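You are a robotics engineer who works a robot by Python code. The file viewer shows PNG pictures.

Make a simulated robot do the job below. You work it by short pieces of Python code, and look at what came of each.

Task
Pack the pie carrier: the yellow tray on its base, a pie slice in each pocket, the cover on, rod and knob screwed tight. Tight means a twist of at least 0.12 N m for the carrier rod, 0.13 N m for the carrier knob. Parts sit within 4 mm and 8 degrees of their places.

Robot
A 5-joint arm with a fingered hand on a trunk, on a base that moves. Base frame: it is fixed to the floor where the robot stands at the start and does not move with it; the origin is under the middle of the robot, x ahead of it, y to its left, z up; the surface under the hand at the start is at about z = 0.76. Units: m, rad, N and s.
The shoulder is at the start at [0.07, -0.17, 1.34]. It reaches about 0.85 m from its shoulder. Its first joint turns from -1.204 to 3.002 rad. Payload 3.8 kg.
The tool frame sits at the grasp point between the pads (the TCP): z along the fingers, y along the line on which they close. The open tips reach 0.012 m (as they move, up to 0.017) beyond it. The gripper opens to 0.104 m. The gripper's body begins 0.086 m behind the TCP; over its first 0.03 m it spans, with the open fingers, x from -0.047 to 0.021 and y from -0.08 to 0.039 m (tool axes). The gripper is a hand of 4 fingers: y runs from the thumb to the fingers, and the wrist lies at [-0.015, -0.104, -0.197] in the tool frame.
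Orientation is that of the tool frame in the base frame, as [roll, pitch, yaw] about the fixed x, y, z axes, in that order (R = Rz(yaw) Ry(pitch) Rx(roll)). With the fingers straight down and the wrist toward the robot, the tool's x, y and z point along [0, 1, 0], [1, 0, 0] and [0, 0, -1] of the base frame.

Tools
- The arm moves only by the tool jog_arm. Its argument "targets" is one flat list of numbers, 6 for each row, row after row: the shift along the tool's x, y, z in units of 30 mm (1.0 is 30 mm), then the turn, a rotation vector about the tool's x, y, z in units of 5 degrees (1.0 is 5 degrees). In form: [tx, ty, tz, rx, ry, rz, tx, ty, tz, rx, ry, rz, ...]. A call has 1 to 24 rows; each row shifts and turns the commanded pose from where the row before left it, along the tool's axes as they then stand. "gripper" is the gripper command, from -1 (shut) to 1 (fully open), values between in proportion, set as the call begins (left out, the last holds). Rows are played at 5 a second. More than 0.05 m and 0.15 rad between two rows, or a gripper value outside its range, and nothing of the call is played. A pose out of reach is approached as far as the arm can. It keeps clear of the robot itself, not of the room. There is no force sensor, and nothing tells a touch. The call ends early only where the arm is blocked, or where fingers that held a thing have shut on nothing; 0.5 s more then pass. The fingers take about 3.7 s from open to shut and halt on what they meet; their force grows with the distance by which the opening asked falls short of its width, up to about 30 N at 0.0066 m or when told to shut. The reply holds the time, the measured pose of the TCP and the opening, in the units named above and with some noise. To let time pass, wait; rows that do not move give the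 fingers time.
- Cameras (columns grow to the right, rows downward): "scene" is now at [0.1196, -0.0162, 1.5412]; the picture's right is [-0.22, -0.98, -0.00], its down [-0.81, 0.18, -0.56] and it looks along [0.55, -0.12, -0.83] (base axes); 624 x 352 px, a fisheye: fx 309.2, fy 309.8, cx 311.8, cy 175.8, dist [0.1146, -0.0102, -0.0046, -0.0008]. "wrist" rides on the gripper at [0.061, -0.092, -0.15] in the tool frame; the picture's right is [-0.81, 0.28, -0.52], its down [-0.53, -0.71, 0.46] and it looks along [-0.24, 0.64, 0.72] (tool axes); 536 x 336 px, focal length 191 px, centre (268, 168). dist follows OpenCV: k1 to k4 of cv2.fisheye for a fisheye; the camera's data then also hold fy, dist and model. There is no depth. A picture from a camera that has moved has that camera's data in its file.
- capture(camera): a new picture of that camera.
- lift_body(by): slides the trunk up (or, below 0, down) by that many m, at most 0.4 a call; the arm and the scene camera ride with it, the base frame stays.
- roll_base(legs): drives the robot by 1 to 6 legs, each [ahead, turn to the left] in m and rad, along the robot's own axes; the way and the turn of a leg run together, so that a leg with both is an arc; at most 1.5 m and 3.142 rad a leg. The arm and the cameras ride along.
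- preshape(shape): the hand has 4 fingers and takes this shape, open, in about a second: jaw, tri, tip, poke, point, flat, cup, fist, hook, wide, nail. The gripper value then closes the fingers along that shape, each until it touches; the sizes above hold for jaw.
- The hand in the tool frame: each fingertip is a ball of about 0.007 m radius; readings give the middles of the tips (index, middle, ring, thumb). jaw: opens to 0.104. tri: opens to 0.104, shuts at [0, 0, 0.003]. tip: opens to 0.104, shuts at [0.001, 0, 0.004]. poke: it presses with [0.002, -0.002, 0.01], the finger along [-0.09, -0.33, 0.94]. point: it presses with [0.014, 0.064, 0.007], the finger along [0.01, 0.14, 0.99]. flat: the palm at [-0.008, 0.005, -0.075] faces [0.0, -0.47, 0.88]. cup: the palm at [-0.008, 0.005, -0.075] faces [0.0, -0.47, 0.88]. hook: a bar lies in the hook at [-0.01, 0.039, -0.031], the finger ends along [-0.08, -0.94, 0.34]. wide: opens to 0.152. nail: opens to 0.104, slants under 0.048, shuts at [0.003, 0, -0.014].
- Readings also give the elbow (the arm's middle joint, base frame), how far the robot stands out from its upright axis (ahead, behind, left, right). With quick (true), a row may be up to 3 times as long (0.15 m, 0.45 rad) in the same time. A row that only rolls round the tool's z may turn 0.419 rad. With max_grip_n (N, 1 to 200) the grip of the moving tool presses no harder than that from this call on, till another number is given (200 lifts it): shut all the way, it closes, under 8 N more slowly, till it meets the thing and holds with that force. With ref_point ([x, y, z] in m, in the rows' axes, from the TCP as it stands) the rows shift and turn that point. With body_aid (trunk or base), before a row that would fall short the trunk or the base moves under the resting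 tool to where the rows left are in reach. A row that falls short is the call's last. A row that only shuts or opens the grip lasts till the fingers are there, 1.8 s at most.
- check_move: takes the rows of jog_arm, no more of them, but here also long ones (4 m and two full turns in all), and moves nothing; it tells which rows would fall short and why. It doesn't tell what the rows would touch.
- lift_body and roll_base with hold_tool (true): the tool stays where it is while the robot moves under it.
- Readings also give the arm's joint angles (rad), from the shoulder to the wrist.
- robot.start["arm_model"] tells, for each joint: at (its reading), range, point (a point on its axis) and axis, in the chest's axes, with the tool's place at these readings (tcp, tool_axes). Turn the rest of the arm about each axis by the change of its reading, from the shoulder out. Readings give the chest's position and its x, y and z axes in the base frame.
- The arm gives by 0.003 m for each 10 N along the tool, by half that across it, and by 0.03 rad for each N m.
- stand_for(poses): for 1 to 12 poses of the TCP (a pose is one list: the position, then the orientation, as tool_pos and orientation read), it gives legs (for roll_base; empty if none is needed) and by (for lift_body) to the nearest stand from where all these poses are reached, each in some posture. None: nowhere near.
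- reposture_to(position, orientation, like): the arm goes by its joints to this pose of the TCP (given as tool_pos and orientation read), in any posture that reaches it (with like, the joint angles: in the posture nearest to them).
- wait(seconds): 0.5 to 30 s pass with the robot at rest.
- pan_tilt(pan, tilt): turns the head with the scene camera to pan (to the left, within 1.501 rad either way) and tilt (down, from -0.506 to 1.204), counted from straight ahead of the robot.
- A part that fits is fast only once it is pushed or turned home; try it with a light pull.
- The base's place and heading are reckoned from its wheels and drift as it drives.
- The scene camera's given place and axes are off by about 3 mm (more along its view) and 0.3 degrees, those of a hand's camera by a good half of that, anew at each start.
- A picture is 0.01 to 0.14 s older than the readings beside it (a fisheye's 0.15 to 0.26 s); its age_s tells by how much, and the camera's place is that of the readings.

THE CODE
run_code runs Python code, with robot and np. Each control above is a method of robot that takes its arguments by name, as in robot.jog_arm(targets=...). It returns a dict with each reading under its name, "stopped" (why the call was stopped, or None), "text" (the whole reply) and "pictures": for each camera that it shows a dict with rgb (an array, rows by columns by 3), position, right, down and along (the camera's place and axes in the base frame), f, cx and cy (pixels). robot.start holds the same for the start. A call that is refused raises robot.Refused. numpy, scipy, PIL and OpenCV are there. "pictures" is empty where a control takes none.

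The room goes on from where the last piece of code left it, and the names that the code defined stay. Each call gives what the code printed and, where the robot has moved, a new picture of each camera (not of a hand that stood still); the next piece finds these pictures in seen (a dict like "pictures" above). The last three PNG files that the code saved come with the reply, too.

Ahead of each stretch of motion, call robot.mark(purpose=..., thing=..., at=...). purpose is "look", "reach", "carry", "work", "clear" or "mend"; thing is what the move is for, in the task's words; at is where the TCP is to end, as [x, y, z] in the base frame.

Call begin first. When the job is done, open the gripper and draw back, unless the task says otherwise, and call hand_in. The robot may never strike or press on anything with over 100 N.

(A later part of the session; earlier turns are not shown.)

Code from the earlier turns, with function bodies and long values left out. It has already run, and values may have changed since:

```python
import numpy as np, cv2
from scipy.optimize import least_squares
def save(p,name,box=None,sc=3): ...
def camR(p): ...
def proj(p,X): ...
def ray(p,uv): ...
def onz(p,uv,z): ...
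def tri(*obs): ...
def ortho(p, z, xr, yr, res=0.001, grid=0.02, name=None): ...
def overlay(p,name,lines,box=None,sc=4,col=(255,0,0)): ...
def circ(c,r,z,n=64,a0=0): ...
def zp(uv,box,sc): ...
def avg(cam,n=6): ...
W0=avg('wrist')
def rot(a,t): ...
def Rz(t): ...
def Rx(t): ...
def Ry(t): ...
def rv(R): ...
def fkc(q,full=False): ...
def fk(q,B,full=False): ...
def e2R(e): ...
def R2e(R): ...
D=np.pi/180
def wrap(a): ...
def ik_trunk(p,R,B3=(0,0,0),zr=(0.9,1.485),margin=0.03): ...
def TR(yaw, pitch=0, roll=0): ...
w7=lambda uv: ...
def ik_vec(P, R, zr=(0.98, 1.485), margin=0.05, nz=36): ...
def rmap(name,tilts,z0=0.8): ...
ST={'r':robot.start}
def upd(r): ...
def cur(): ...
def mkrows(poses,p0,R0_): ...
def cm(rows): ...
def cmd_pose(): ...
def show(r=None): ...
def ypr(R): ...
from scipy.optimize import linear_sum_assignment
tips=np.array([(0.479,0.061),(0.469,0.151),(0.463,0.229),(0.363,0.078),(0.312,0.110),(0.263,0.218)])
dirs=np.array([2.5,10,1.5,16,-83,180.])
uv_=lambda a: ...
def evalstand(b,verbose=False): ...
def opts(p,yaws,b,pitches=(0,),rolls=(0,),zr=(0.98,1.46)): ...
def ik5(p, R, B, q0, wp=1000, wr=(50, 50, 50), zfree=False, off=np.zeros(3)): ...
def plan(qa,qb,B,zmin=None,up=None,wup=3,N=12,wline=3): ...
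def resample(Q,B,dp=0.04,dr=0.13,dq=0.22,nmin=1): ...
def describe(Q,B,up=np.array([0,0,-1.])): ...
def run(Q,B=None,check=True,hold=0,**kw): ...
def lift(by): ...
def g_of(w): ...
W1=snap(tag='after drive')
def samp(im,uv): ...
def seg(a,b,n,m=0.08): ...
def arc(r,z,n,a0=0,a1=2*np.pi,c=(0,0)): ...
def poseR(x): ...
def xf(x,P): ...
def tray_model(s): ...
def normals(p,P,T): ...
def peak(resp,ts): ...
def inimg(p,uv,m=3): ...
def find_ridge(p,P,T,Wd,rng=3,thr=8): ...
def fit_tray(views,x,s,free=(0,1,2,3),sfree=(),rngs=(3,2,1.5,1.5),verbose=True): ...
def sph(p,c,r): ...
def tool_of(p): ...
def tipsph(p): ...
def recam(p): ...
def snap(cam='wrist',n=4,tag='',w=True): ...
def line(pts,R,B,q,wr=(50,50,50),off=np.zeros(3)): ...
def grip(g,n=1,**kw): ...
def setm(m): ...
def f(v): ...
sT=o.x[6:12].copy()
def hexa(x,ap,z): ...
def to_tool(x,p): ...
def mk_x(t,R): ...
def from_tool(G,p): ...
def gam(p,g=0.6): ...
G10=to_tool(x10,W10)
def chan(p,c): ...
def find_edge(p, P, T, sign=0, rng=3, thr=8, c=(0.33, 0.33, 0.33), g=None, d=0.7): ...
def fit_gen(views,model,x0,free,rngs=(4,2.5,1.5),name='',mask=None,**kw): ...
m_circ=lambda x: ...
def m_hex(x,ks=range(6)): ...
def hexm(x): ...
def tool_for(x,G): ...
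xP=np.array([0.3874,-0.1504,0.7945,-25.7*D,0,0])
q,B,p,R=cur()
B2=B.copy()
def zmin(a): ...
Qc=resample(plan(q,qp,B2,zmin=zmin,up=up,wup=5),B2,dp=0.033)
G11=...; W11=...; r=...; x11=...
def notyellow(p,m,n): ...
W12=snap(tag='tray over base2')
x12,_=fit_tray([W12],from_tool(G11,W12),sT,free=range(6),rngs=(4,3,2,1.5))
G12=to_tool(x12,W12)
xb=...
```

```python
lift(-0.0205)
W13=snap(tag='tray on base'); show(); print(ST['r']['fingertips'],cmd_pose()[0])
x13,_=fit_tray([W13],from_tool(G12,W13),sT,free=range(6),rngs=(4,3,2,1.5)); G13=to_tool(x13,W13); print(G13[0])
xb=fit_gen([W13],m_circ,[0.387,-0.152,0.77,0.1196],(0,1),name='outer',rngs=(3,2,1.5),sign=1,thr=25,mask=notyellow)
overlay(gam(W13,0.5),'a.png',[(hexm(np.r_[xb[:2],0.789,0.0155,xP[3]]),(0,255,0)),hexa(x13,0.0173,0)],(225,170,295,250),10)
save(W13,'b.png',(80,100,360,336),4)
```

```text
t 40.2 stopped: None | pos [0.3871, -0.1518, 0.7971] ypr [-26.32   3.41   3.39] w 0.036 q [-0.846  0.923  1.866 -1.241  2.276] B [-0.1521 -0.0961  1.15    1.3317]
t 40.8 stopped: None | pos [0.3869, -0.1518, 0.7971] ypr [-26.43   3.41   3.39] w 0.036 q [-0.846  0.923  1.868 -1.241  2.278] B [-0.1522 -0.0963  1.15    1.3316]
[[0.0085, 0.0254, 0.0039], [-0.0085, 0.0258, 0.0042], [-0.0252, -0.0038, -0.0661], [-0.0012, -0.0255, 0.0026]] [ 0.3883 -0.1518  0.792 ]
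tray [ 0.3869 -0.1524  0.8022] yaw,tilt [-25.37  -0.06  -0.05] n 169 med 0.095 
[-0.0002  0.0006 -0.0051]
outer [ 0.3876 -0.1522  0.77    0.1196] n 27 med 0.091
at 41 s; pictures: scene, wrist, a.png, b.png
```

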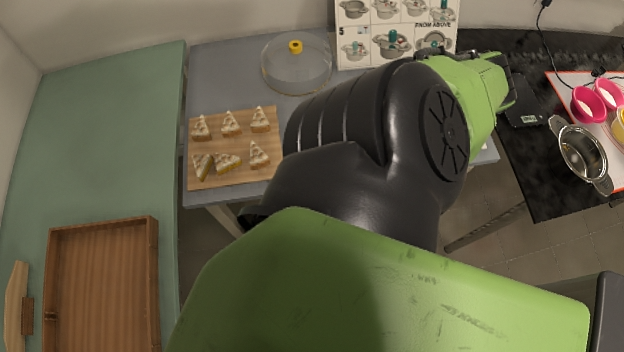

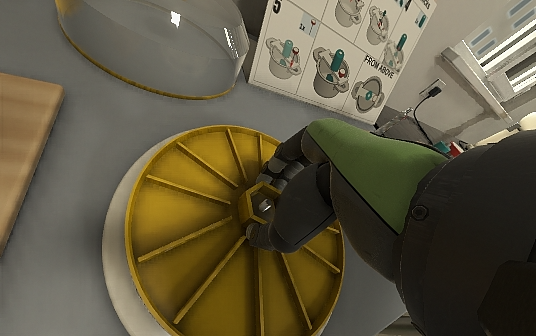

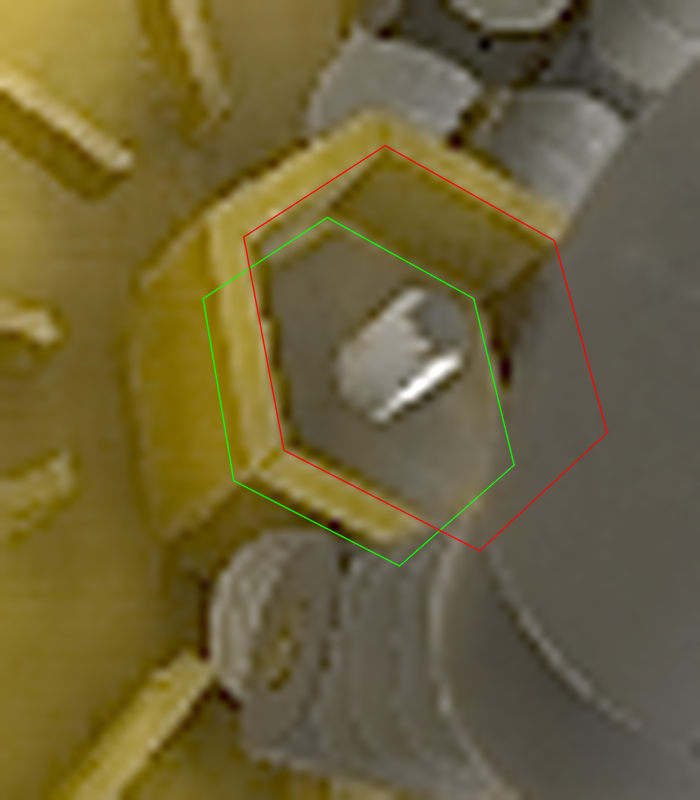

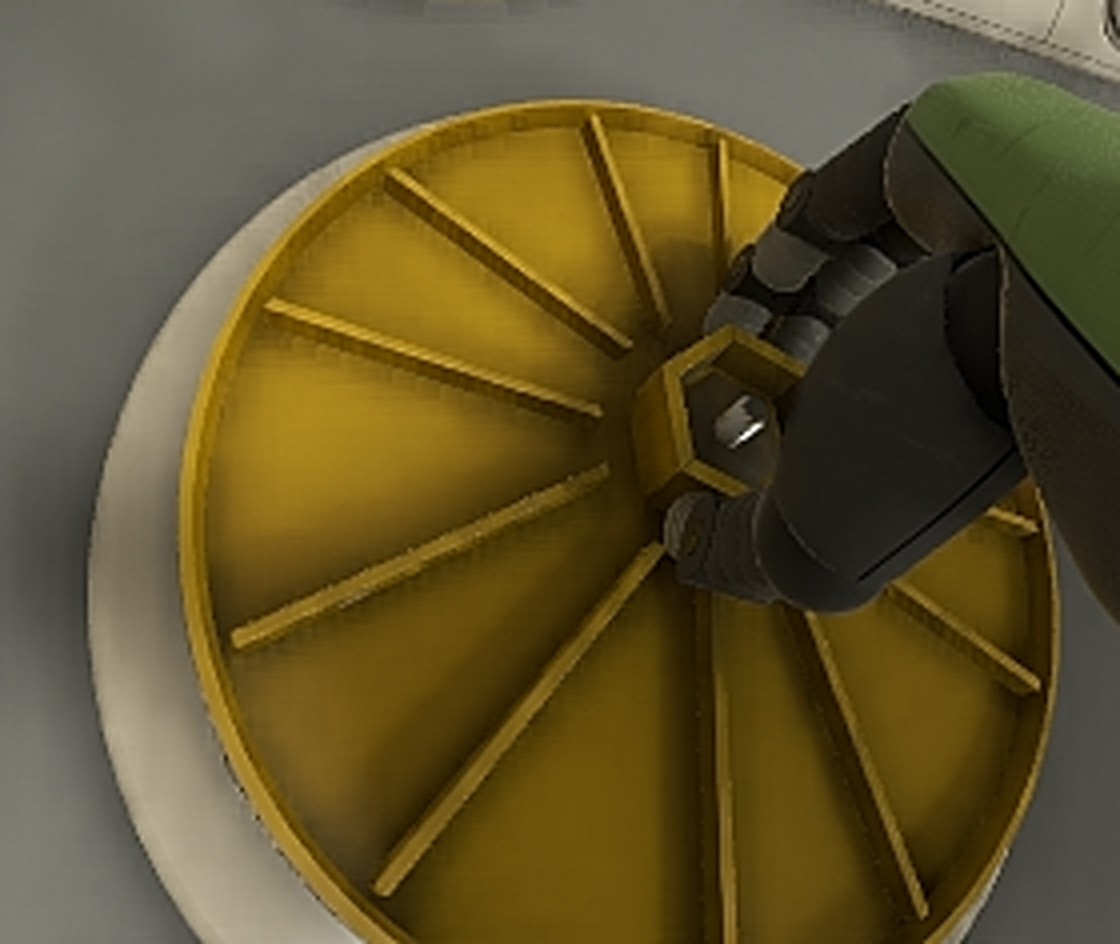

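```python
robot.mark(purpose='clear',thing='yellow tray',at=[0.388,-0.152,0.86])
q,B,p,R=cur()
Q=line([p+[0,0,z] for z in(-0.001,0,0,0.004,0.016,0.035,0.055)],R,B,q,wr=(50,50,50)); describe(Q,B)
run(Q,gripper=g_of(0.062))
W14=snap(tag='above tray'); S14=snap('scene',tag='above tray')
x14,_=fit_tray([W14],x13,sT,free=range(6),rngs=(4,3,2,1.5))
xb=fit_gen([W14],m_circ,[0.387,-0.152,0.77,0.1196],(0,1),name='outer',rngs=(3,2,1.5),sign=1,thr=25,mask=notyellow)
save(gam(W1,0.75),'a.png',(185,170,315,320),8)
save(gam(W0,0.75),'b.png',(0,55,60,135),10)
```

```text
[-0.84  0.92  1.86 -1.24  2.27] tcp [ 0.387 -0.152  0.796] ypr [-26.   3.   3.] tilt 5 wrist [ 0.27 -0.12  0.99] elbow [ 0.22 -0.33  1.17]
[-0.84  0.93  1.87 -1.24  2.28] tcp [ 0.387 -0.152  0.797] ypr [-26.   3.   3.] tilt 5 wrist [ 0.27 -0.12  0.99] elbow [ 0.22 -0.33  1.17]
[-0.84  0.93  1.87 -1.24  2.28] tcp [ 0.387 -0.152  0.797] ypr [-26.   3.   3.] tilt 5 wrist [ 0.27 -0.12  0.99] elbow [ 0.22 -0.33  1.17]
[-0.86  0.94  1.88 -1.25  2.29] tcp [ 0.387 -0.152  0.801] ypr [-26.   4.   4.] tilt 5 wrist [ 0.27 -0.12  0.99] elbow [ 0.23 -0.33  1.18]
[-0.9   0.99  1.92 -1.27  2.35] tcp [ 0.387 -0.152  0.813] ypr [-26.   5.   4.] tilt 6 wrist [ 0.27 -0.13  1.  ] elbow [ 0.24 -0.33  1.19]
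[-0.97  1.07  1.99 -1.3   2.45] tcp [ 0.387 -0.152  0.832] ypr [-26.   6.   5.] tilt 8 wrist [ 0.26 -0.13  1.02] elbow [ 0.26 -0.33  1.22]
[-1.07  1.2   2.06 -1.33  2.61] tcp [ 0.387 -0.152  0.852] ypr [-25.   7.   6.] tilt 9 wrist [ 0.26 -0.13  1.03] elbow [ 0.28 -0.32  1.25]
t 42.6 stopped: None | pos [0.3883, -0.1513, 0.8528] ypr [-24.97   6.7    6.4 ] w 0.0619 q [-1.098  1.215  2.068 -1.328  2.641] B [-0.1486 -0.0956  1.1501  1.3309]
  err mm [1.7 0.6 1.1] deg [ 0.27  0.13 -0.08]
tray [ 0.3881 -0.1517  0.8017] yaw,tilt [-25.49  -0.06  -0.01] n 181 med 0.075 
outer [ 0.3881 -0.1517  0.77    0.1196] n 30 med 0.089
at 43 s; pictures: scene, wrist, a.png, b.png
```

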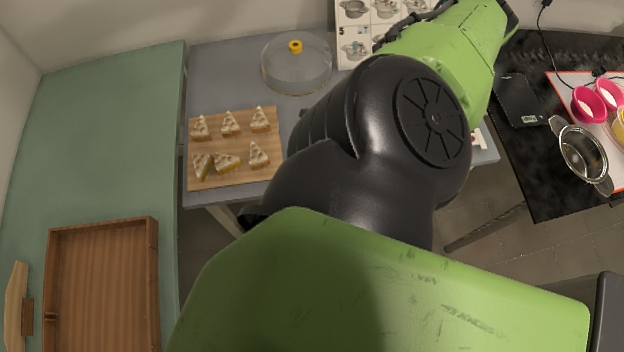

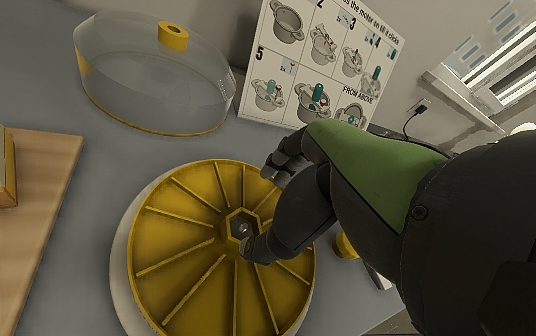

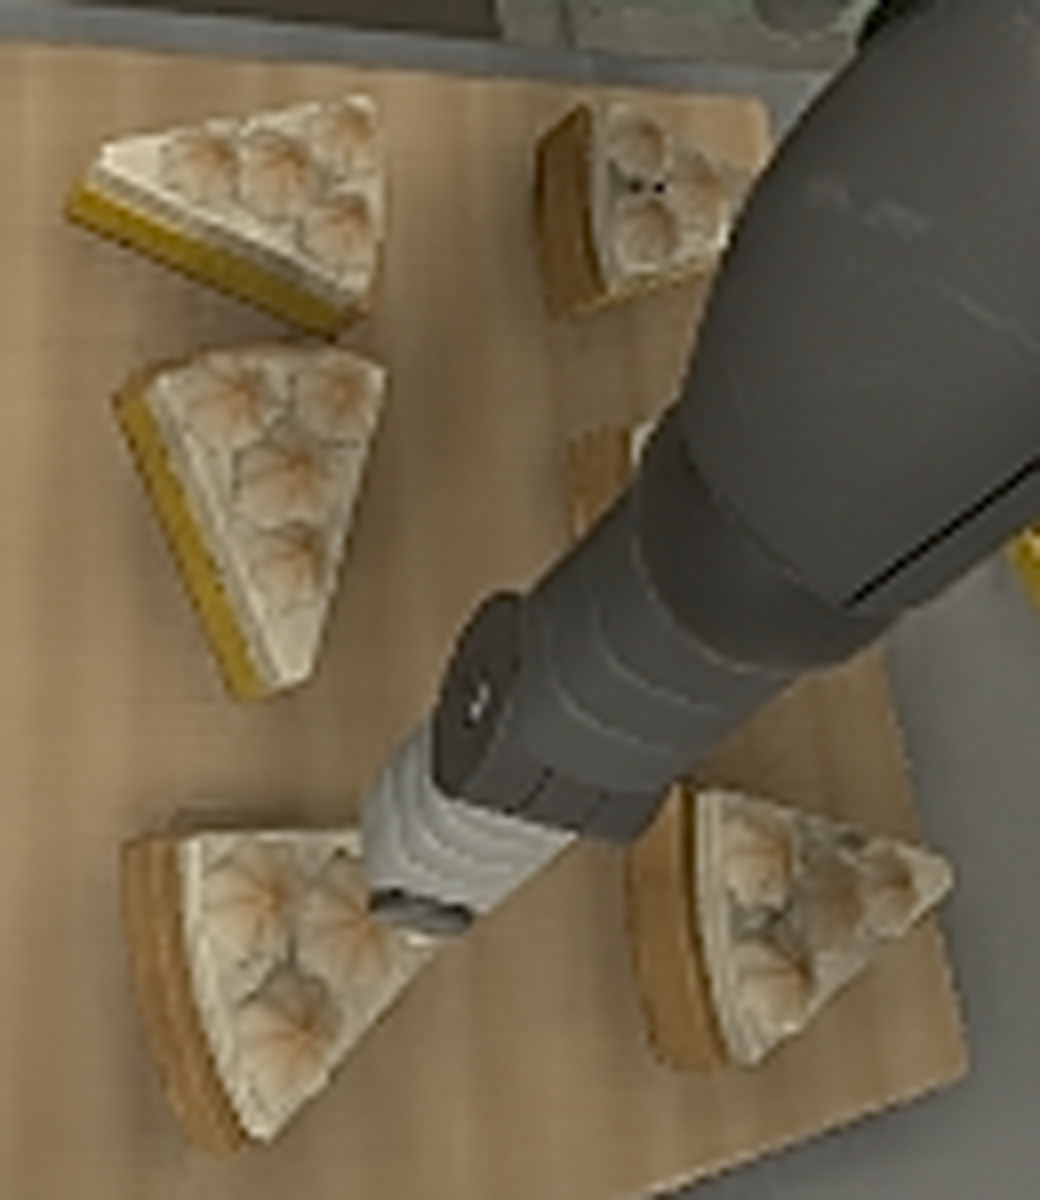

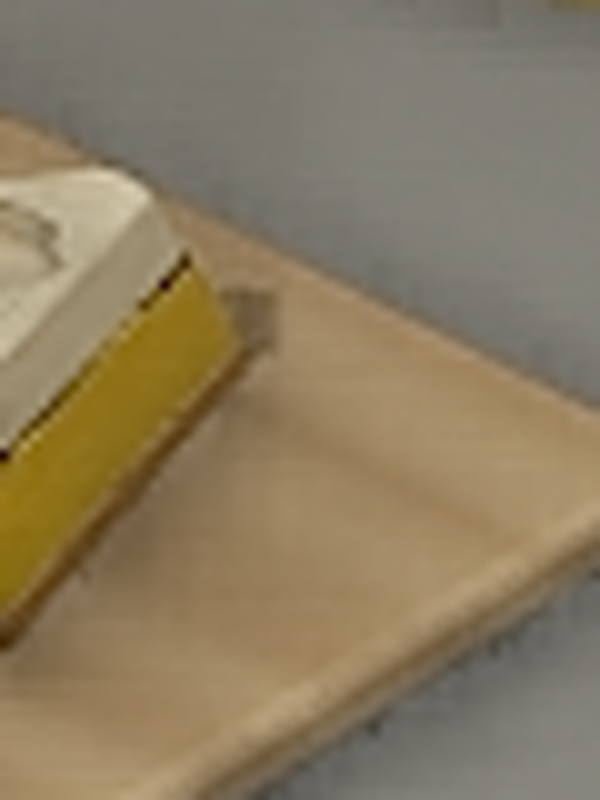

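```python
lib11=r'''
# slice frame: origin at the grip point on the bottom, x toward the crust. s: half angle, tip cut, crust R, meringue R, h filling, h meringue, h crust
AO=0.056
def slice_edges(s):
    al,r1,Rc_,Rm,h1,h2,hc=s; E=[]; up=np.array([0,0,1.]); o=np.array([-AO,0,0])
    def add(PT_,ns,kind): E.append((PT_[0]+o,PT_[1],[np.broadcast_to(n,PT_[0].shape) for n in ns],kind))
    for sg in(1,-1):
        d=np.array([np.cos(al),sg*np.sin(al),0]); n=np.array([-np.sin(al),sg*np.cos(al),0]); a=r1/np.cos(al)
        add(seg(a*d+h2*up,Rm*d+h2*up,20,0.05),[up],0)
        add(seg(a*d+h1*up,Rm*d+h1*up,20,0.05),[n],1)
        add(seg(a*d,Rc_*d,20,0.05),[n],2)
    w=r1*np.tan(al); nx=np.array([-1.,0,0])
    add(seg([r1,-w,h2],[r1,w,h2],4,0.3),[up],0); add(seg([r1,-w,h1],[r1,w,h1],4,0.3),[nx],1); add(seg([r1,-w,0],[r1,w,0],4,0.3),[nx],2)
    A=arc(Rm,h2,16,-al*.9,al*.9); nr=np.c_[A[1][:,1],-A[1][:,0],np.zeros(16)]
    add(A,[up,-nr],0); add(arc(Rc_,0,16,-al*.9,al*.9),[nr],2); add(arc(Rm,hc,16,-al*.9,al*.9),[nr],3)
    return E
def slice_vis(x,s,p,kinds=(0,1,2,3)):
    c=poseR(x).T@(np.asarray(p['position'])-x[:3]); v=[]
    for P,T,ns,k in slice_edges(s):
        d=c-P; d/=np.linalg.norm(d,axis=1,keepdims=True); ok=np.full(len(P),k in kinds)
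        for n in ns: ok&=(d*n).sum(1)>0.12
        v.append(ok)
    return np.concatenate(v)
def slice_pts(x,s):
    E=slice_edges(s); return xf(x,np.vstack([e[0] for e in E])),np.vstack([e[1] for e in E])@poseR(x).T
def labim(p):
    if 'lab' not in p:
        l=cv2.cvtColor((np.asarray(p['rgb'],np.float32)/255),cv2.COLOR_RGB2LAB); p['lab']=l*np.array([1,1.5,1.2],np.float32)
    return p['lab']
def find_cedge(p,P,T,rng,thr=4,d=0.7):
    uv,n=normals(p,P,T); L=labim(p); ts=np.arange(-rng,rng+.01,.2)
    U=uv[:,None]+ts[None,:,None]*n[:,None]; tt=np.c_[-n[:,1],n[:,0]][:,None]; o=d*n[:,None]
    e=np.sqrt(sum((sum(samp(L[...,c],U+o+k*tt)-samp(L[...,c],U-o+k*tt) for k in(-1,0,1))/3)**2 for c in range(3)))
    t,b,ok=peak(e,ts); m=uv+t[:,None]*n
    return m,n,ok&(b>thr)&inimg(p,m)
def handmask(p):
    if 'hm' not in p:
        im=np.asarray(p['rgb'],float); m=np.zeros(im.shape[:2],np.uint8)
        if p.get('cam')=='wrist':
            t,R=tool_of(p); F=[proj(p,t+R@np.array(f)) for f in p['r']['fingertips']]
            I=lambda a:tuple(int(round(v)) for v in a)
            cv2.fillPoly(m,[np.array([(308,122),(325,115),(536,120),(536,336),(420,336),(395,285),(335,225),(305,255),(285,260),(268,238),(272,208),(285,182),(300,168)])],1)
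            cv2.line(m,I(F[3]),(290,242),1,24); cv2.line(m,I(F[0]),(305,135),1,17); cv2.line(m,I(F[0]),(286,148),1,17); cv2.line(m,I(F[1]),(305,155),1,17)
        p['hm']=cv2.dilate(m,np.ones((3,3),np.uint8)).astype(float)
    return p['hm']
def fit_slices(items,s,free=(0,1,3),sfree=(),rngs=(3,2,1.5,1.2),kinds=(0,1,2,3),zshare=False,verbose=True,prior=None):
    # items: list of (x, [views])
    X=[np.array(x,float) for x,v in items]; X0=[x.copy() for x in X]; s=np.array(s,float); free=list(free); sfree=list(sfree); nf=len(free)
    for rng in rngs:
        obs=[]
        for i,(x_,vs) in enumerate(items):
            for p in vs:
                m,n,ok=find_cedge(p,*slice_pts(X[i],s),rng); obs.append((i,p,m,n,ok&slice_vis(X[i],s,p,kinds)&(samp(handmask(p),m)<0.1)))
        def f(v):
            s[sfree]=v[nf*len(X):nf*len(X)+len(sfree)]
            for i in range(len(X)):
                X[i][free]=v[nf*i:nf*i+nf]
                if zshare: X[i][2]=v[-1]
            Ps=[slice_pts(x,s)[0] for x in X]
            o=[((proj(p,Ps[i])-m)*n).sum(1)[ok] for i,p,m,n,ok in obs]
            if prior is not None: o+=[np.tile(0.05*((x-x0)/prior)[free],25) for x,x0 in zip(X,X0)]
            return np.concatenate(o)
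        v0=np.r_[np.concatenate([x[free] for x in X]),s[sfree]]
        if zshare: v0=np.r_[v0,X[0][2]]
        o=least_squares(f,v0,loss='soft_l1',f_scale=0.25,x_scale=0.001); e=f(o.x)
    if verbose:
        for x in X: print('slice',x[:3].round(4),(x[3:]/D).round(2))
        k=sum(o[4].sum() for o in obs); print('  n',k,'med',np.median(abs(e[:k])).round(3),s.round(4) if sfree else '')
    return X,s
def slice_draw(x,s,p,col=(255,0,0)):
    P=slice_pts(x,s)[0][slice_vis(x,s,p)]; return [(a[None],col) for a in P]
'''
open('lib11.py','w').write(lib11); exec(lib11)
sS=np.array([20*D,0.011,0.083,0.079,0.022,0.032,0.024])
def now(pxy): return np.array([0.6558,0.1962])+(Rz(0.93*D)@np.r_[np.array(pxy)-[0.659,0.1835],0])[:2]
XS=[np.r_[now(t_)-0.045*uv_(d+0.9),0.771,(d+180.9)*D,0,0] for t_,d in zip(tips,dirs)]
overlay(gam(W1,.75),'a.png',sum([slice_draw(x,sS,W1) for x in XS],[]),(185,170,315,320),7)
ortho(W1,0.803,(0.23,0.52),(0.0,0.29),0.00027,0.02,'b.png')
print(tri((W1,zp((968,1072),(185,170),8)),(W14,np.array([82.5,136.]))))
```

```text
(array([0.5043, 0.0274, 0.7694]), [array([ 0.3 , -0.01]), array([-0.12,  0.5 ])])
at 43 s; pictures: a.png, b.png
```

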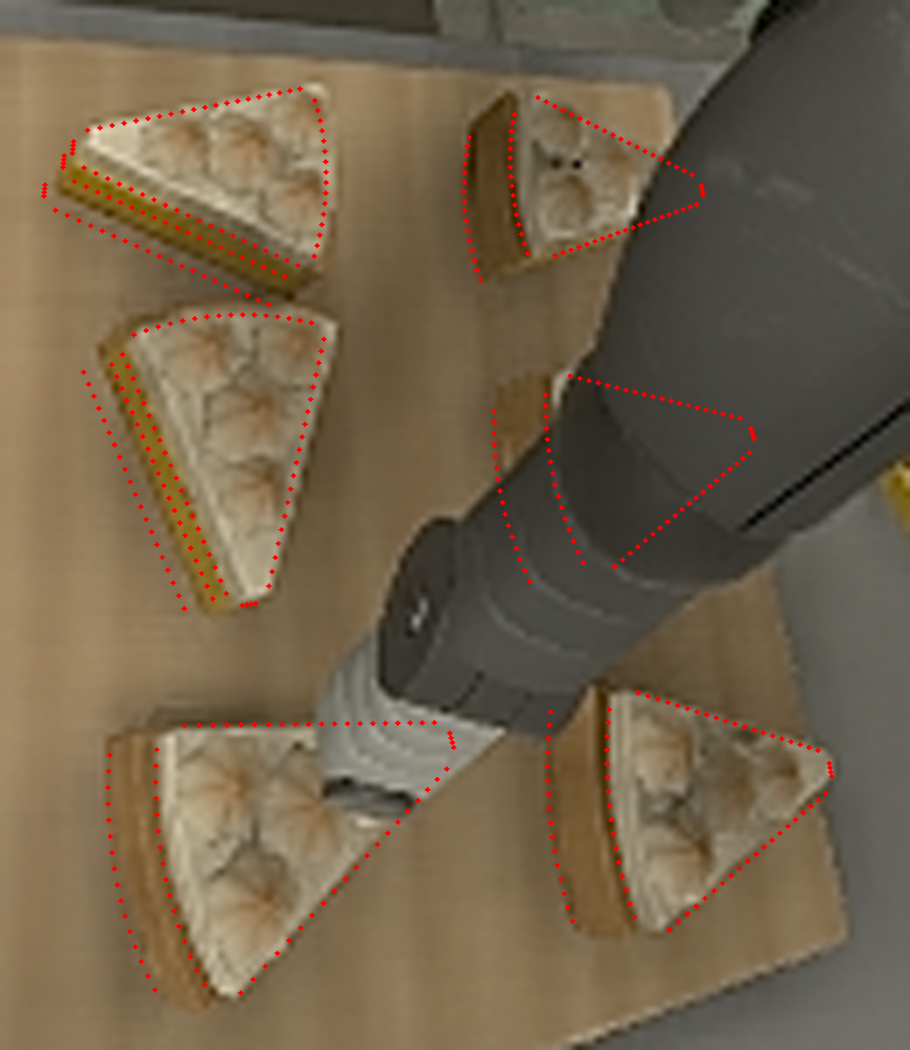

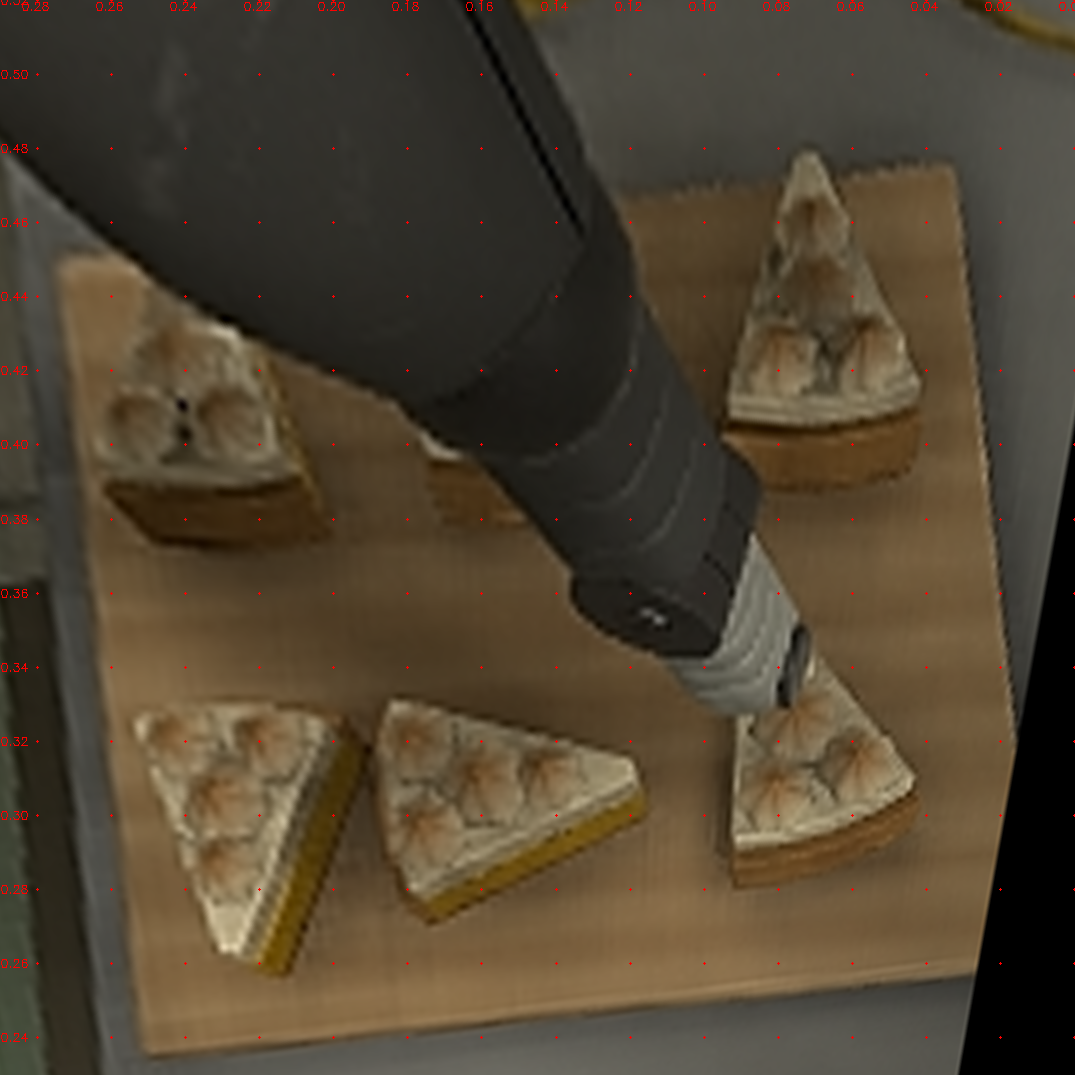

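```python
lib11=lib11.replace("al,r1,Rc_,Rm,h1,h2,hc=s;","al,r1,Rc_,Rm,h1,h2,hc,ins=s;").replace("seg(a*d+h2*up,Rm*d+h2*up,20,0.05)","seg(a*d+h2*up-ins*n,Rm*d+h2*up-ins*n,20,0.05)").replace("seg(a*d+h1*up,Rm*d+h1*up,20,0.05)","seg(a*d+h1*up-ins*n,Rm*d+h1*up-ins*n,20,0.05)").replace("seg([r1,-w,h2],[r1,w,h2],4,0.3)","seg([r1+ins,-w,h2],[r1+ins,w,h2],4,0.35)")
open('lib11.py','w').write(lib11); exec(lib11)
sS=np.array([20*D,0.011,0.083,0.079,0.022,0.032,0.024,0.0005])
XS[0][0]+=0.001; XS[2][:2]+=[0.001,0.002]; XS[3][:2]+=[0.002,-0.0005]; XS[4][:2]+=[0.002,0.0015]; XS[5][:2]+=[0.002,0.0015]
for x in XS: x[2]=0.770
idx=[0,2,3,4,5]
X_,_=fit_slices([(XS[i],[W1]) for i in idx],sS,rngs=(2,1.5),verbose=False)
X_,sS=fit_slices([(x,[W1]) for x in X_],sS,sfree=range(8),rngs=(1.5,1.2,1.2))
for i,x in zip(idx,X_): XS[i]=x
XS[1][:2]+=[0.001,0.001]
overlay(gam(W1,.75),'a.png',sum([slice_draw(x,sS,W1) for x in XS],[]),(185,170,315,320),7)
overlay(gam(W14,.75),'b.png',slice_draw(XS[0],sS,W14),(0,110,50,220),8)
xTR=x14.copy(); xTR[4:]=0
def pocket(k,xt=None,a=0.0205):
    xt=xTR if xt is None else xt; an=xt[3]+k*60*D
    return np.r_[xt[:2]+(a+AO)*np.array([np.cos(an),np.sin(an)]),xt[2]-0.0203,wrap(an),0,0]
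B=cur()[1]
GR=np.array([(f,p_,r_) for f in(90,-90) for p_ in(-10,-7,-4,-1,2,5,8,11,14) for r_ in(-20,-15,-10,-5,0,5,10,15,20)]); gc=((GR[:,1]-2)/6)**2+(GR[:,2]/14)**2
OB=XS+[pocket(k) for k in range(6)]
PW=np.array([o[:3]+[0,0,0.02] for o in OB for g in GR]); RW=np.array([TR(o[3]/D+180+g[0],g[1],g[2]) for o in OB for g in GR])
Rb=Rz(B[2]); ii,qq,zz=ik_vec((PW-[B[0],B[1],0])@Rb,Rb.T@RW,zr=(0.96,1.45),margin=0.06,nz=50)
ok=np.zeros(len(PW),bool); ok[ii]=True; ok=ok.reshape(12,-1)
M=np.where(ok[:6,None]&ok[None,6:],gc,20); Mm=M.min(-1); print([round(wrap(pocket(k)[3]+np.pi)/D) for k in range(6)]); print(Mm.round(2))
for s_,k in zip(*linear_sum_assignment(Mm)):
    g=M[s_,k].argmin(); print(s_,k,GR[g],[(qq[j].round(2),zz[j].round(3)) for j in np.where(ii==s_*len(GR)+g)[0]],[(qq[j].round(2),zz[j].round(3)) for j in np.where(ii==(6+k)*len(GR)+g)[0]])
```

```text
slice [0.43   0.0689 0.77  ] [183.86   0.     0.  ]
slice [0.4122 0.2395 0.77  ] [179.93   0.     0.  ]
slice [0.3162 0.0724 0.77  ] [198.91   0.     0.  ]
slice [0.307  0.1676 0.77  ] [96.53  0.    0.  ]
slice [0.3109 0.2282 0.77  ] [361.1   0.    0. ]
  n 375 med 0.148 [ 0.3509  0.0075  0.0801  0.0754  0.0213  0.0327  0.0251 -0.0004]
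[155, -145, -85, -25, 35, 95]
[[ 0.25  0.    0.13  0.    1.51  2.25]
 [ 2.76  0.    0.13  0.   20.    4.  ]
 [ 4.51  0.    0.13  0.   20.   20.  ]
 [ 2.15  0.    0.13  0.   20.    2.15]
 [ 0.    0.76  2.76  1.15  0.    2.15]
 [ 0.    0.76  3.4   4.51  0.    2.25]]
0 1 [90  2  0] [(array([-0.91,  1.69,  1.6 ,  0.27,  1.3 ]), np.float64(1.206))] [(array([-0.12,  0.59,  1.04, -1.28,  2.08]), np.float64(1.445))]
1 3 [90  2  0] [(array([-0.83,  1.95,  1.63,  0.34,  1.48]), np.float64(1.128))] [(array([-0.88,  0.8 ,  1.49,  0.06,  0.81]), np.float64(1.408))]
2 2 [90  2 -5] [(array([-0.75,  2.24,  1.76,  0.06,  1.87]), np.float64(1.056))] [(array([-0.8 ,  1.02,  2.01, -1.2 ,  1.81]), np.float64(1.301))]
3 5 [-90  -4 -15] [(array([ 0.21,  0.32,  1.13, -1.9 ,  2.14]), np.float64(1.387))] [(array([-0.97,  0.98,  1.67, -0.87,  1.76]), np.float64(1.371))]
4 4 [-90   2   0] [(array([-0.94,  2.49,  1.55,  1.14,  0.6 ]), np.float64(1.061))] [(array([-0.61,  0.58,  1.57, -1.39,  2.35]), np.float64(1.428))]
5 0 [-90   2   0] [(array([-0.71,  2.26,  2.06, -0.14,  1.94]), np.float64(1.062))] [(array([-0.88,  1.06,  1.1 ,  0.45,  1.08]), np.float64(1.356))]
at 43 s; pictures: a.png, b.png
```

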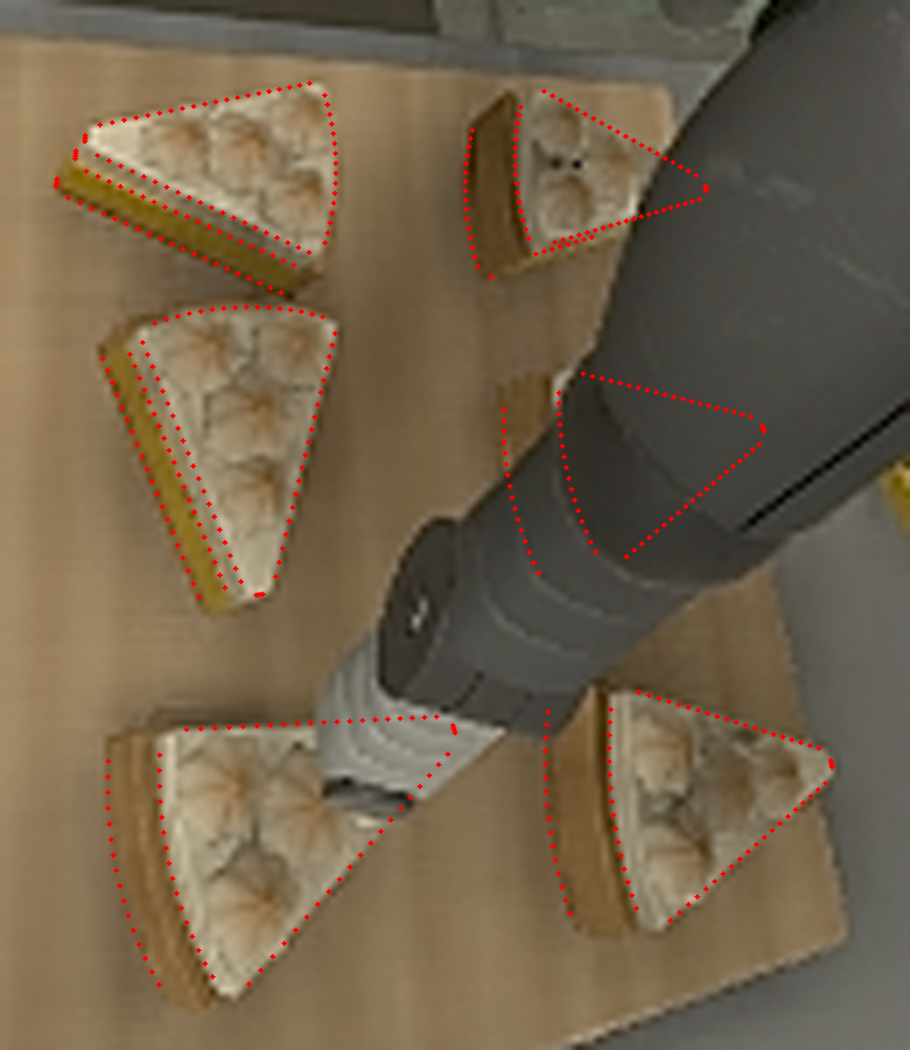

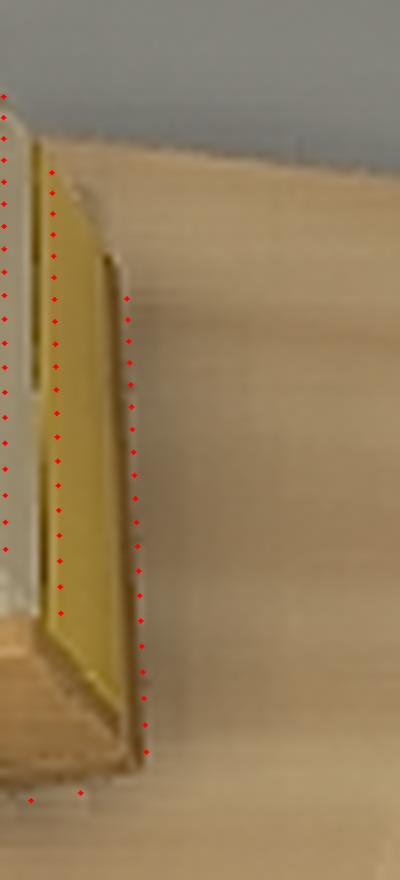

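```python
GR=np.array([(f*(90-d),p_,r_,d) for f in(1,-1) for d in(-2,2,6,10) for p_ in(-7,-4,-1,2,5,8,11) for r_ in(-20,-15,-10,-5,0,5,10,15,20)]); gc=((GR[:,1]-2)/6)**2+(GR[:,2]/14)**2+((GR[:,3]-6)/7)**2
PW=np.array([o[:3]+[0,0,0.022] for o in OB for g in GR]); RW=np.array([TR(o[3]/D+180+g[0],g[1],g[2]) for o in OB for g in GR])
ii,qq,zz=ik_vec((PW-[B[0],B[1],0])@Rb,Rb.T@RW,zr=(0.96,1.45),margin=0.06,nz=50)
ok=np.zeros(len(PW),bool); ok[ii]=True; ok=ok.reshape(12,-1)
M=np.where(ok[:6,None]&ok[None,6:],gc,20); Mm=M.min(-1); print(Mm.round(2))
def pair(s_,k):
    g=M[s_,k].argmin(); print(s_,k,GR[g],[(qq[j].round(2),float(zz[j].round(3))) for j in np.where(ii==s_*len(GR)+g)[0]],[(qq[j].round(2),float(zz[j].round(3))) for j in np.where(ii==(6+k)*len(GR)+g)[0]])
for s_ in range(6):
    for k in range(6):
        if Mm[s_,k]<4: pair(s_,k)
```

```text
[[ 0.25  0.13  0.    0.    0.25  2.25]
 [ 3.09  0.13  0.    0.    2.37  3.68]
 [20.    0.13  0.    0.    2.37 20.  ]
 [ 2.76  0.13  0.    0.    2.37  2.76]
 [ 0.13  1.09  3.09  1.72  0.13  2.7 ]
 [ 0.    1.09  1.09  2.7   0.    2.25]]
0 0 [-84  -1   0   6] [(array([ 0.3 ,  0.48,  1.16, -1.95,  2.29]), 1.314)] [(array([-0.96,  1.16,  1.14,  0.48,  1.09]), 1.34)]
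0 1 [84  2  5  6] [(array([-0.91,  1.69,  1.58,  0.29,  1.44]), 1.205)] [(array([-0.14,  0.59,  1.09, -1.31,  2.23]), 1.442)]
0 2 [84  2  0  6] [(array([-0.9 ,  1.66,  1.64,  0.17,  1.36]), 1.213)] [(array([-0.84,  1.04,  2.02, -1.18,  1.98]), 1.302)]
0 3 [84  2  0  6] [(array([-0.9 ,  1.66,  1.64,  0.17,  1.36]), 1.213)] [(array([-0.8 ,  0.71,  1.42,  0.03,  0.8 ]), 1.435)]
0 4 [-84  -1   0   6] [(array([ 0.3 ,  0.48,  1.16, -1.95,  2.29]), 1.314)] [(array([-0.65,  0.59,  1.56, -1.27,  2.29]), 1.438)]
0 5 [-84  -7   0   6] [(array([ 0.4 ,  0.42,  0.66, -1.46,  2.31]), 1.42)] [(array([-0.77,  0.77,  1.22, -0.29,  1.56]), 1.45)]
1 0 [-88  -7 -10   2] [(array([ 0.59,  0.41,  0.85, -1.93,  2.11]), 1.292)] [(array([-0.98,  1.15,  1.32,  0.11,  1.03]), 1.358)]
1 1 [84  2  5  6] [(array([-0.83,  1.95,  1.61,  0.36,  1.61]), 1.126)] [(array([-0.14,  0.59,  1.09, -1.31,  2.23]), 1.442)]
1 2 [84  2  0  6] [(array([-0.83,  1.93,  1.67,  0.23,  1.54]), 1.137)] [(array([-0.84,  1.04,  2.02, -1.18,  1.98]), 1.302)]
1 3 [84  2  0  6] [(array([-0.83,  1.93,  1.67,  0.23,  1.54]), 1.137)] [(array([-0.8 ,  0.71,  1.42,  0.03,  0.8 ]), 1.435)]
1 4 [ 80   2 -20  10] [(array([-0.81,  1.88,  1.95, -0.36,  1.34]), 1.144)] [(array([-1.08,  0.95,  1.35,  0.59,  0.07]), 1.372)]
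1 5 [-92  -7  -5  -2] [(array([ 0.55,  0.4 ,  0.93, -1.93,  2.24]), 1.295)] [(array([-1.07,  1.06,  1.63, -0.64,  2.  ]), 1.371)]
2 1 [84  2  5  6] [(array([-0.73,  2.21,  1.68,  0.22,  2.04]), 1.042)] [(array([-0.14,  0.59,  1.09, -1.31,  2.23]), 1.442)]
2 2 [84  2  0  6] [(array([-0.76,  2.23,  1.74,  0.08,  2.  ]), 1.058)] [(array([-0.84,  1.04,  2.02, -1.18,  1.98]), 1.302)]
2 3 [84  2  0  6] [(array([-0.76,  2.23,  1.74,  0.08,  2.  ]), 1.058)] [(array([-0.8 ,  0.71,  1.42,  0.03,  0.8 ]), 1.435)]
2 4 [ 80   2 -20  10] [(array([-0.95,  2.42,  1.91, -0.51,  2.02]), 1.11)] [(array([-1.08,  0.95,  1.35,  0.59,  0.07]), 1.372)]
3 0 [-84  -7 -10   6] [(array([ 0.1 ,  0.34,  1.41, -1.95,  2.11]), 1.36)] [(array([-0.99,  1.16,  1.3 ,  0.16,  0.99]), 1.355)]
3 1 [84  2  5  6] [(array([-0.97,  1.7 ,  1.88,  0.14,  1.22]), 1.218)] [(array([-0.14,  0.59,  1.09, -1.31,  2.23]), 1.442)]
3 2 [84  2  0  6] [(array([-0.96,  1.66,  1.93,  0.03,  1.13]), 1.223)] [(array([-0.84,  1.04,  2.02, -1.18,  1.98]), 1.302)]
3 3 [84  2  0  6] [(array([-0.96,  1.66,  1.93,  0.03,  1.13]), 1.223)] [(array([-0.8 ,  0.71,  1.42,  0.03,  0.8 ]), 1.435)]
3 4 [ 80   2 -20  10] [(array([-0.85,  1.34,  2.16, -0.47,  0.7 ]), 1.222)] [(array([-1.08,  0.95,  1.35,  0.59,  0.07]), 1.372)]
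3 5 [-84  -7 -10   6] [(array([ 0.1 ,  0.34,  1.41, -1.95,  2.11]), 1.36)] [(array([-0.95,  0.94,  1.55, -0.63,  1.68]), 1.394), (array([-0.79,  0.8 ,  1.37, -0.56,  1.49]), 1.435)]
4 0 [-84   2  -5   6] [(array([-0.96,  2.48,  1.55,  1.12,  0.45]), 1.075)] [(array([-0.87,  1.05,  1.11,  0.44,  0.93]), 1.362)]
4 1 [-88   5 -10   2] [(array([-0.84,  2.38,  1.59,  1.16,  0.48]), 1.038)] [(array([-1.08,  1.47,  1.15,  0.96,  0.5 ]), 1.258)]
4 2 [88 -7 10  2] [(array([-0.07,  0.42,  2.09, -1.66,  1.25]), 1.219)] [(array([-1.07,  1.31,  1.93, -0.78,  2.38]), 1.307)]
4 3 [88 -1 15  2] [(array([-0.05,  0.5 ,  2.31, -1.79,  1.31]), 1.142)] [(array([-1.02,  1.03,  1.53,  0.24,  1.23]), 1.36)]
4 4 [-84   2  -5   6] [(array([-0.96,  2.48,  1.55,  1.12,  0.45]), 1.075)] [(array([-0.6 ,  0.58,  1.55, -1.39,  2.21]), 1.433)]
4 5 [-88  -7  -5   2] [(array([-1.05,  2.5 ,  1.65,  0.79,  0.46]), 1.135)] [(array([-0.92,  0.91,  1.48, -0.54,  1.75]), 1.406)]
5 0 [-84   2   0   6] [(array([-0.68,  2.25,  2.03, -0.02,  1.86]), 1.056)] [(array([-0.92,  1.11,  1.09,  0.53,  1.04]), 1.344)]
5 1 [-88   5 -10   2] [(array([-0.69,  2.26,  2.18, -0.37,  1.81]), 1.057)] [(array([-1.08,  1.47,  1.15,  0.96,  0.5 ]), 1.258)]
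5 2 [ 80  -1 -10  10] [(array([ 0.81,  0.18,  0.41, -1.87,  2.64]), 1.32)] [(array([-0.55,  0.75,  1.81, -1.33,  1.56]), 1.354)]
5 3 [80 -7 -5 10] [(array([ 0.66,  0.17,  0.63, -1.81,  2.7 ]), 1.352)] [(array([-0.92,  0.87,  1.72, -0.37,  0.98]), 1.39)]
5 4 [-84   2   0   6] [(array([-0.68,  2.25,  2.03, -0.02,  1.86]), 1.056)] [(array([-0.71,  0.64,  1.71, -1.4 ,  2.34]), 1.403)]
5 5 [-84  -7   0   6] [(array([-0.8 ,  2.42,  1.95,  0.02,  1.98]), 1.081)] [(array([-0.77,  0.77,  1.22, -0.29,  1.56]), 1.45)]
at 43 s; pictures: none, as the robot has not moved
```

```python
lib12=r'''
GH=0.022
def grasp_pose(x,g,gx=0.0):
    return xf(x,np.array([gx,0,GH])),TR(x[3]/D+180+g[0],g[1],g[2])
def pick_sol(p,R,qlike,B=None,margin=0.03):
    B=cur()[1] if B is None else B
    return min(ik_trunk(p,R,B[:3],margin=margin),key=lambda t:np.linalg.norm(t[0]-np.array(qlike)))
def box_around(p,X,h=60):
    c=proj(p,np.array(X)[:3]); H,Wd=p['rgb'].shape[:2]; x0=int(np.clip(c[0]-h,0,Wd-2*h)); y0=int(np.clip(c[1]-h,0,H-2*h)); return (x0,y0,x0+2*h,y0+2*h)
def fl(v): return [float(a) for a in v]
'''
open('lib12.py','w').write(lib12); exec(lib12)
i_s=3; g=(84,2,0)
tp,Rp=grasp_pose(XS[i_s],g,-0.003); qg,zg=pick_sol(tp,Rp,[-0.96,1.66,1.93,0.03,1.13])
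q,B,p,R=cur(); Q=resample(plan(q,qg,B,zmin=0.852),B); describe(Q[::2],B)
robot.mark(purpose='reach',thing='pie slice',at=fl(tp))
run(Q,gripper=g_of(0.062))
Wa=snap(tag='slice hover')
lift(zg+0.035-cur()[1][3])
Wb=snap(tag='slice hover low')
for w in (Wa,Wb): X_,_=fit_slices([(XS[i_s],[w])],sS)
overlay(gam(Wb,.75),'a.png',slice_draw(X_[0],sS,Wb),box_around(Wb,X_[0],55),9)
save(gam(Wa,.75),'b.png',(130,130,340,336),5)
```

```text
[-1.09  1.23  2.07 -1.3   2.59] tcp [ 0.387 -0.144  0.852] ypr [-22.   6.   5.] tilt 8 wrist [ 0.26 -0.13  1.04] elbow [ 0.29 -0.31  1.25]
[-1.08  1.29  2.07 -1.18  2.43] tcp [ 0.385 -0.109  0.852] ypr [-8.  3.  2.] tilt 4 wrist [ 0.27 -0.12  1.04] elbow [ 0.3  -0.3   1.26]
[-1.07  1.35  2.07 -1.04  2.26] tcp [ 0.38  -0.076  0.852] ypr [ 6. -0.  1.] tilt 1 wrist [ 0.28 -0.1   1.05] elbow [ 0.32 -0.28  1.27]
[-1.06  1.41  2.05 -0.89  2.09] tcp [ 0.373 -0.047  0.853] ypr [21. -3.  0.] tilt 3 wrist [ 0.29 -0.09  1.06] elbow [ 0.33 -0.27  1.28]
[-1.04  1.46  2.03 -0.74  1.92] tcp [ 0.365 -0.021  0.856] ypr [35. -5.  0.] tilt 5 wrist [ 0.3  -0.08  1.06] elbow [ 0.33 -0.26  1.29]
[-1.03  1.5   2.01 -0.58  1.76] tcp [0.356 0.003 0.861] ypr [49. -6.  1.] tilt 6 wrist [ 0.31 -0.07  1.07] elbow [ 0.34 -0.24  1.29]
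[-1.01  1.55  1.99 -0.41  1.59] tcp [0.347 0.025 0.868] ypr [64. -5.  2.] tilt 5 wrist [ 0.33 -0.06  1.07] elbow [ 0.35 -0.23  1.3 ]
[-0.99  1.59  1.97 -0.25  1.43] tcp [0.337 0.044 0.878] ypr [78. -3.  2.] tilt 4 wrist [ 0.34 -0.05  1.08] elbow [ 0.35 -0.22  1.31]
[-0.97  1.63  1.94 -0.09  1.26] tcp [0.327 0.061 0.89 ] ypr [92. -0.  1.] tilt 1 wrist [ 0.35 -0.04  1.09] elbow [ 0.36 -0.21  1.32]
[-0.96  1.66  1.93  0.03  1.14] tcp [0.319 0.073 0.901] ypr [103.   2.  -0.] tilt 2 wrist [ 0.36 -0.03  1.09] elbow [ 0.36 -0.2   1.32]
NOT RUN would fall short: row 14 (row 14: the arm can't take that pose from this posture; short by 0.012 m and 0.122 rad; no clear posture reaches the last pose from here; it does with the tool turned by [-0.14, -0.227, 0.0] rad about the base axes; with body_aid the robot looks for a place from which the rows are in reach)
fingertips at the last pose, as now bent (base frame): [[0.302, 0.108, 0.899], [0.32, 0.113, 0.899], [0.346, 0.07, 0.957], [0.328, 0.034, 0.897]]
t 45.0 stopped: the arm was blocked; the commanded pose is now the measured one | pos [0.386, -0.1538, 0.7979] ypr [-25.35   6.7    6.17] w 0.0605 q [-1.075  1.187  2.058 -1.328  2.609] B [-0.1502 -0.0949  1.1501  1.2792]
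slice [0.3162 0.0724 0.77  ] [198.91   0.     0.  ]
numpy/_core/fromnumeric.py:3860: RuntimeWarning: Mean of empty slice.
  return _methods._mean(a, axis=axis, dtype=dtype,
numpy/_core/_methods.py:144: RuntimeWarning: invalid value encountered in scalar divide
  ret = ret.dtype.type(ret / rcount)
  n 0 med nan 
slice [0.3162 0.0724 0.77  ] [198.91   0.     0.  ]
  n 0 med nan
at 45 s; pictures: scene, wrist, a.png, b.png
```

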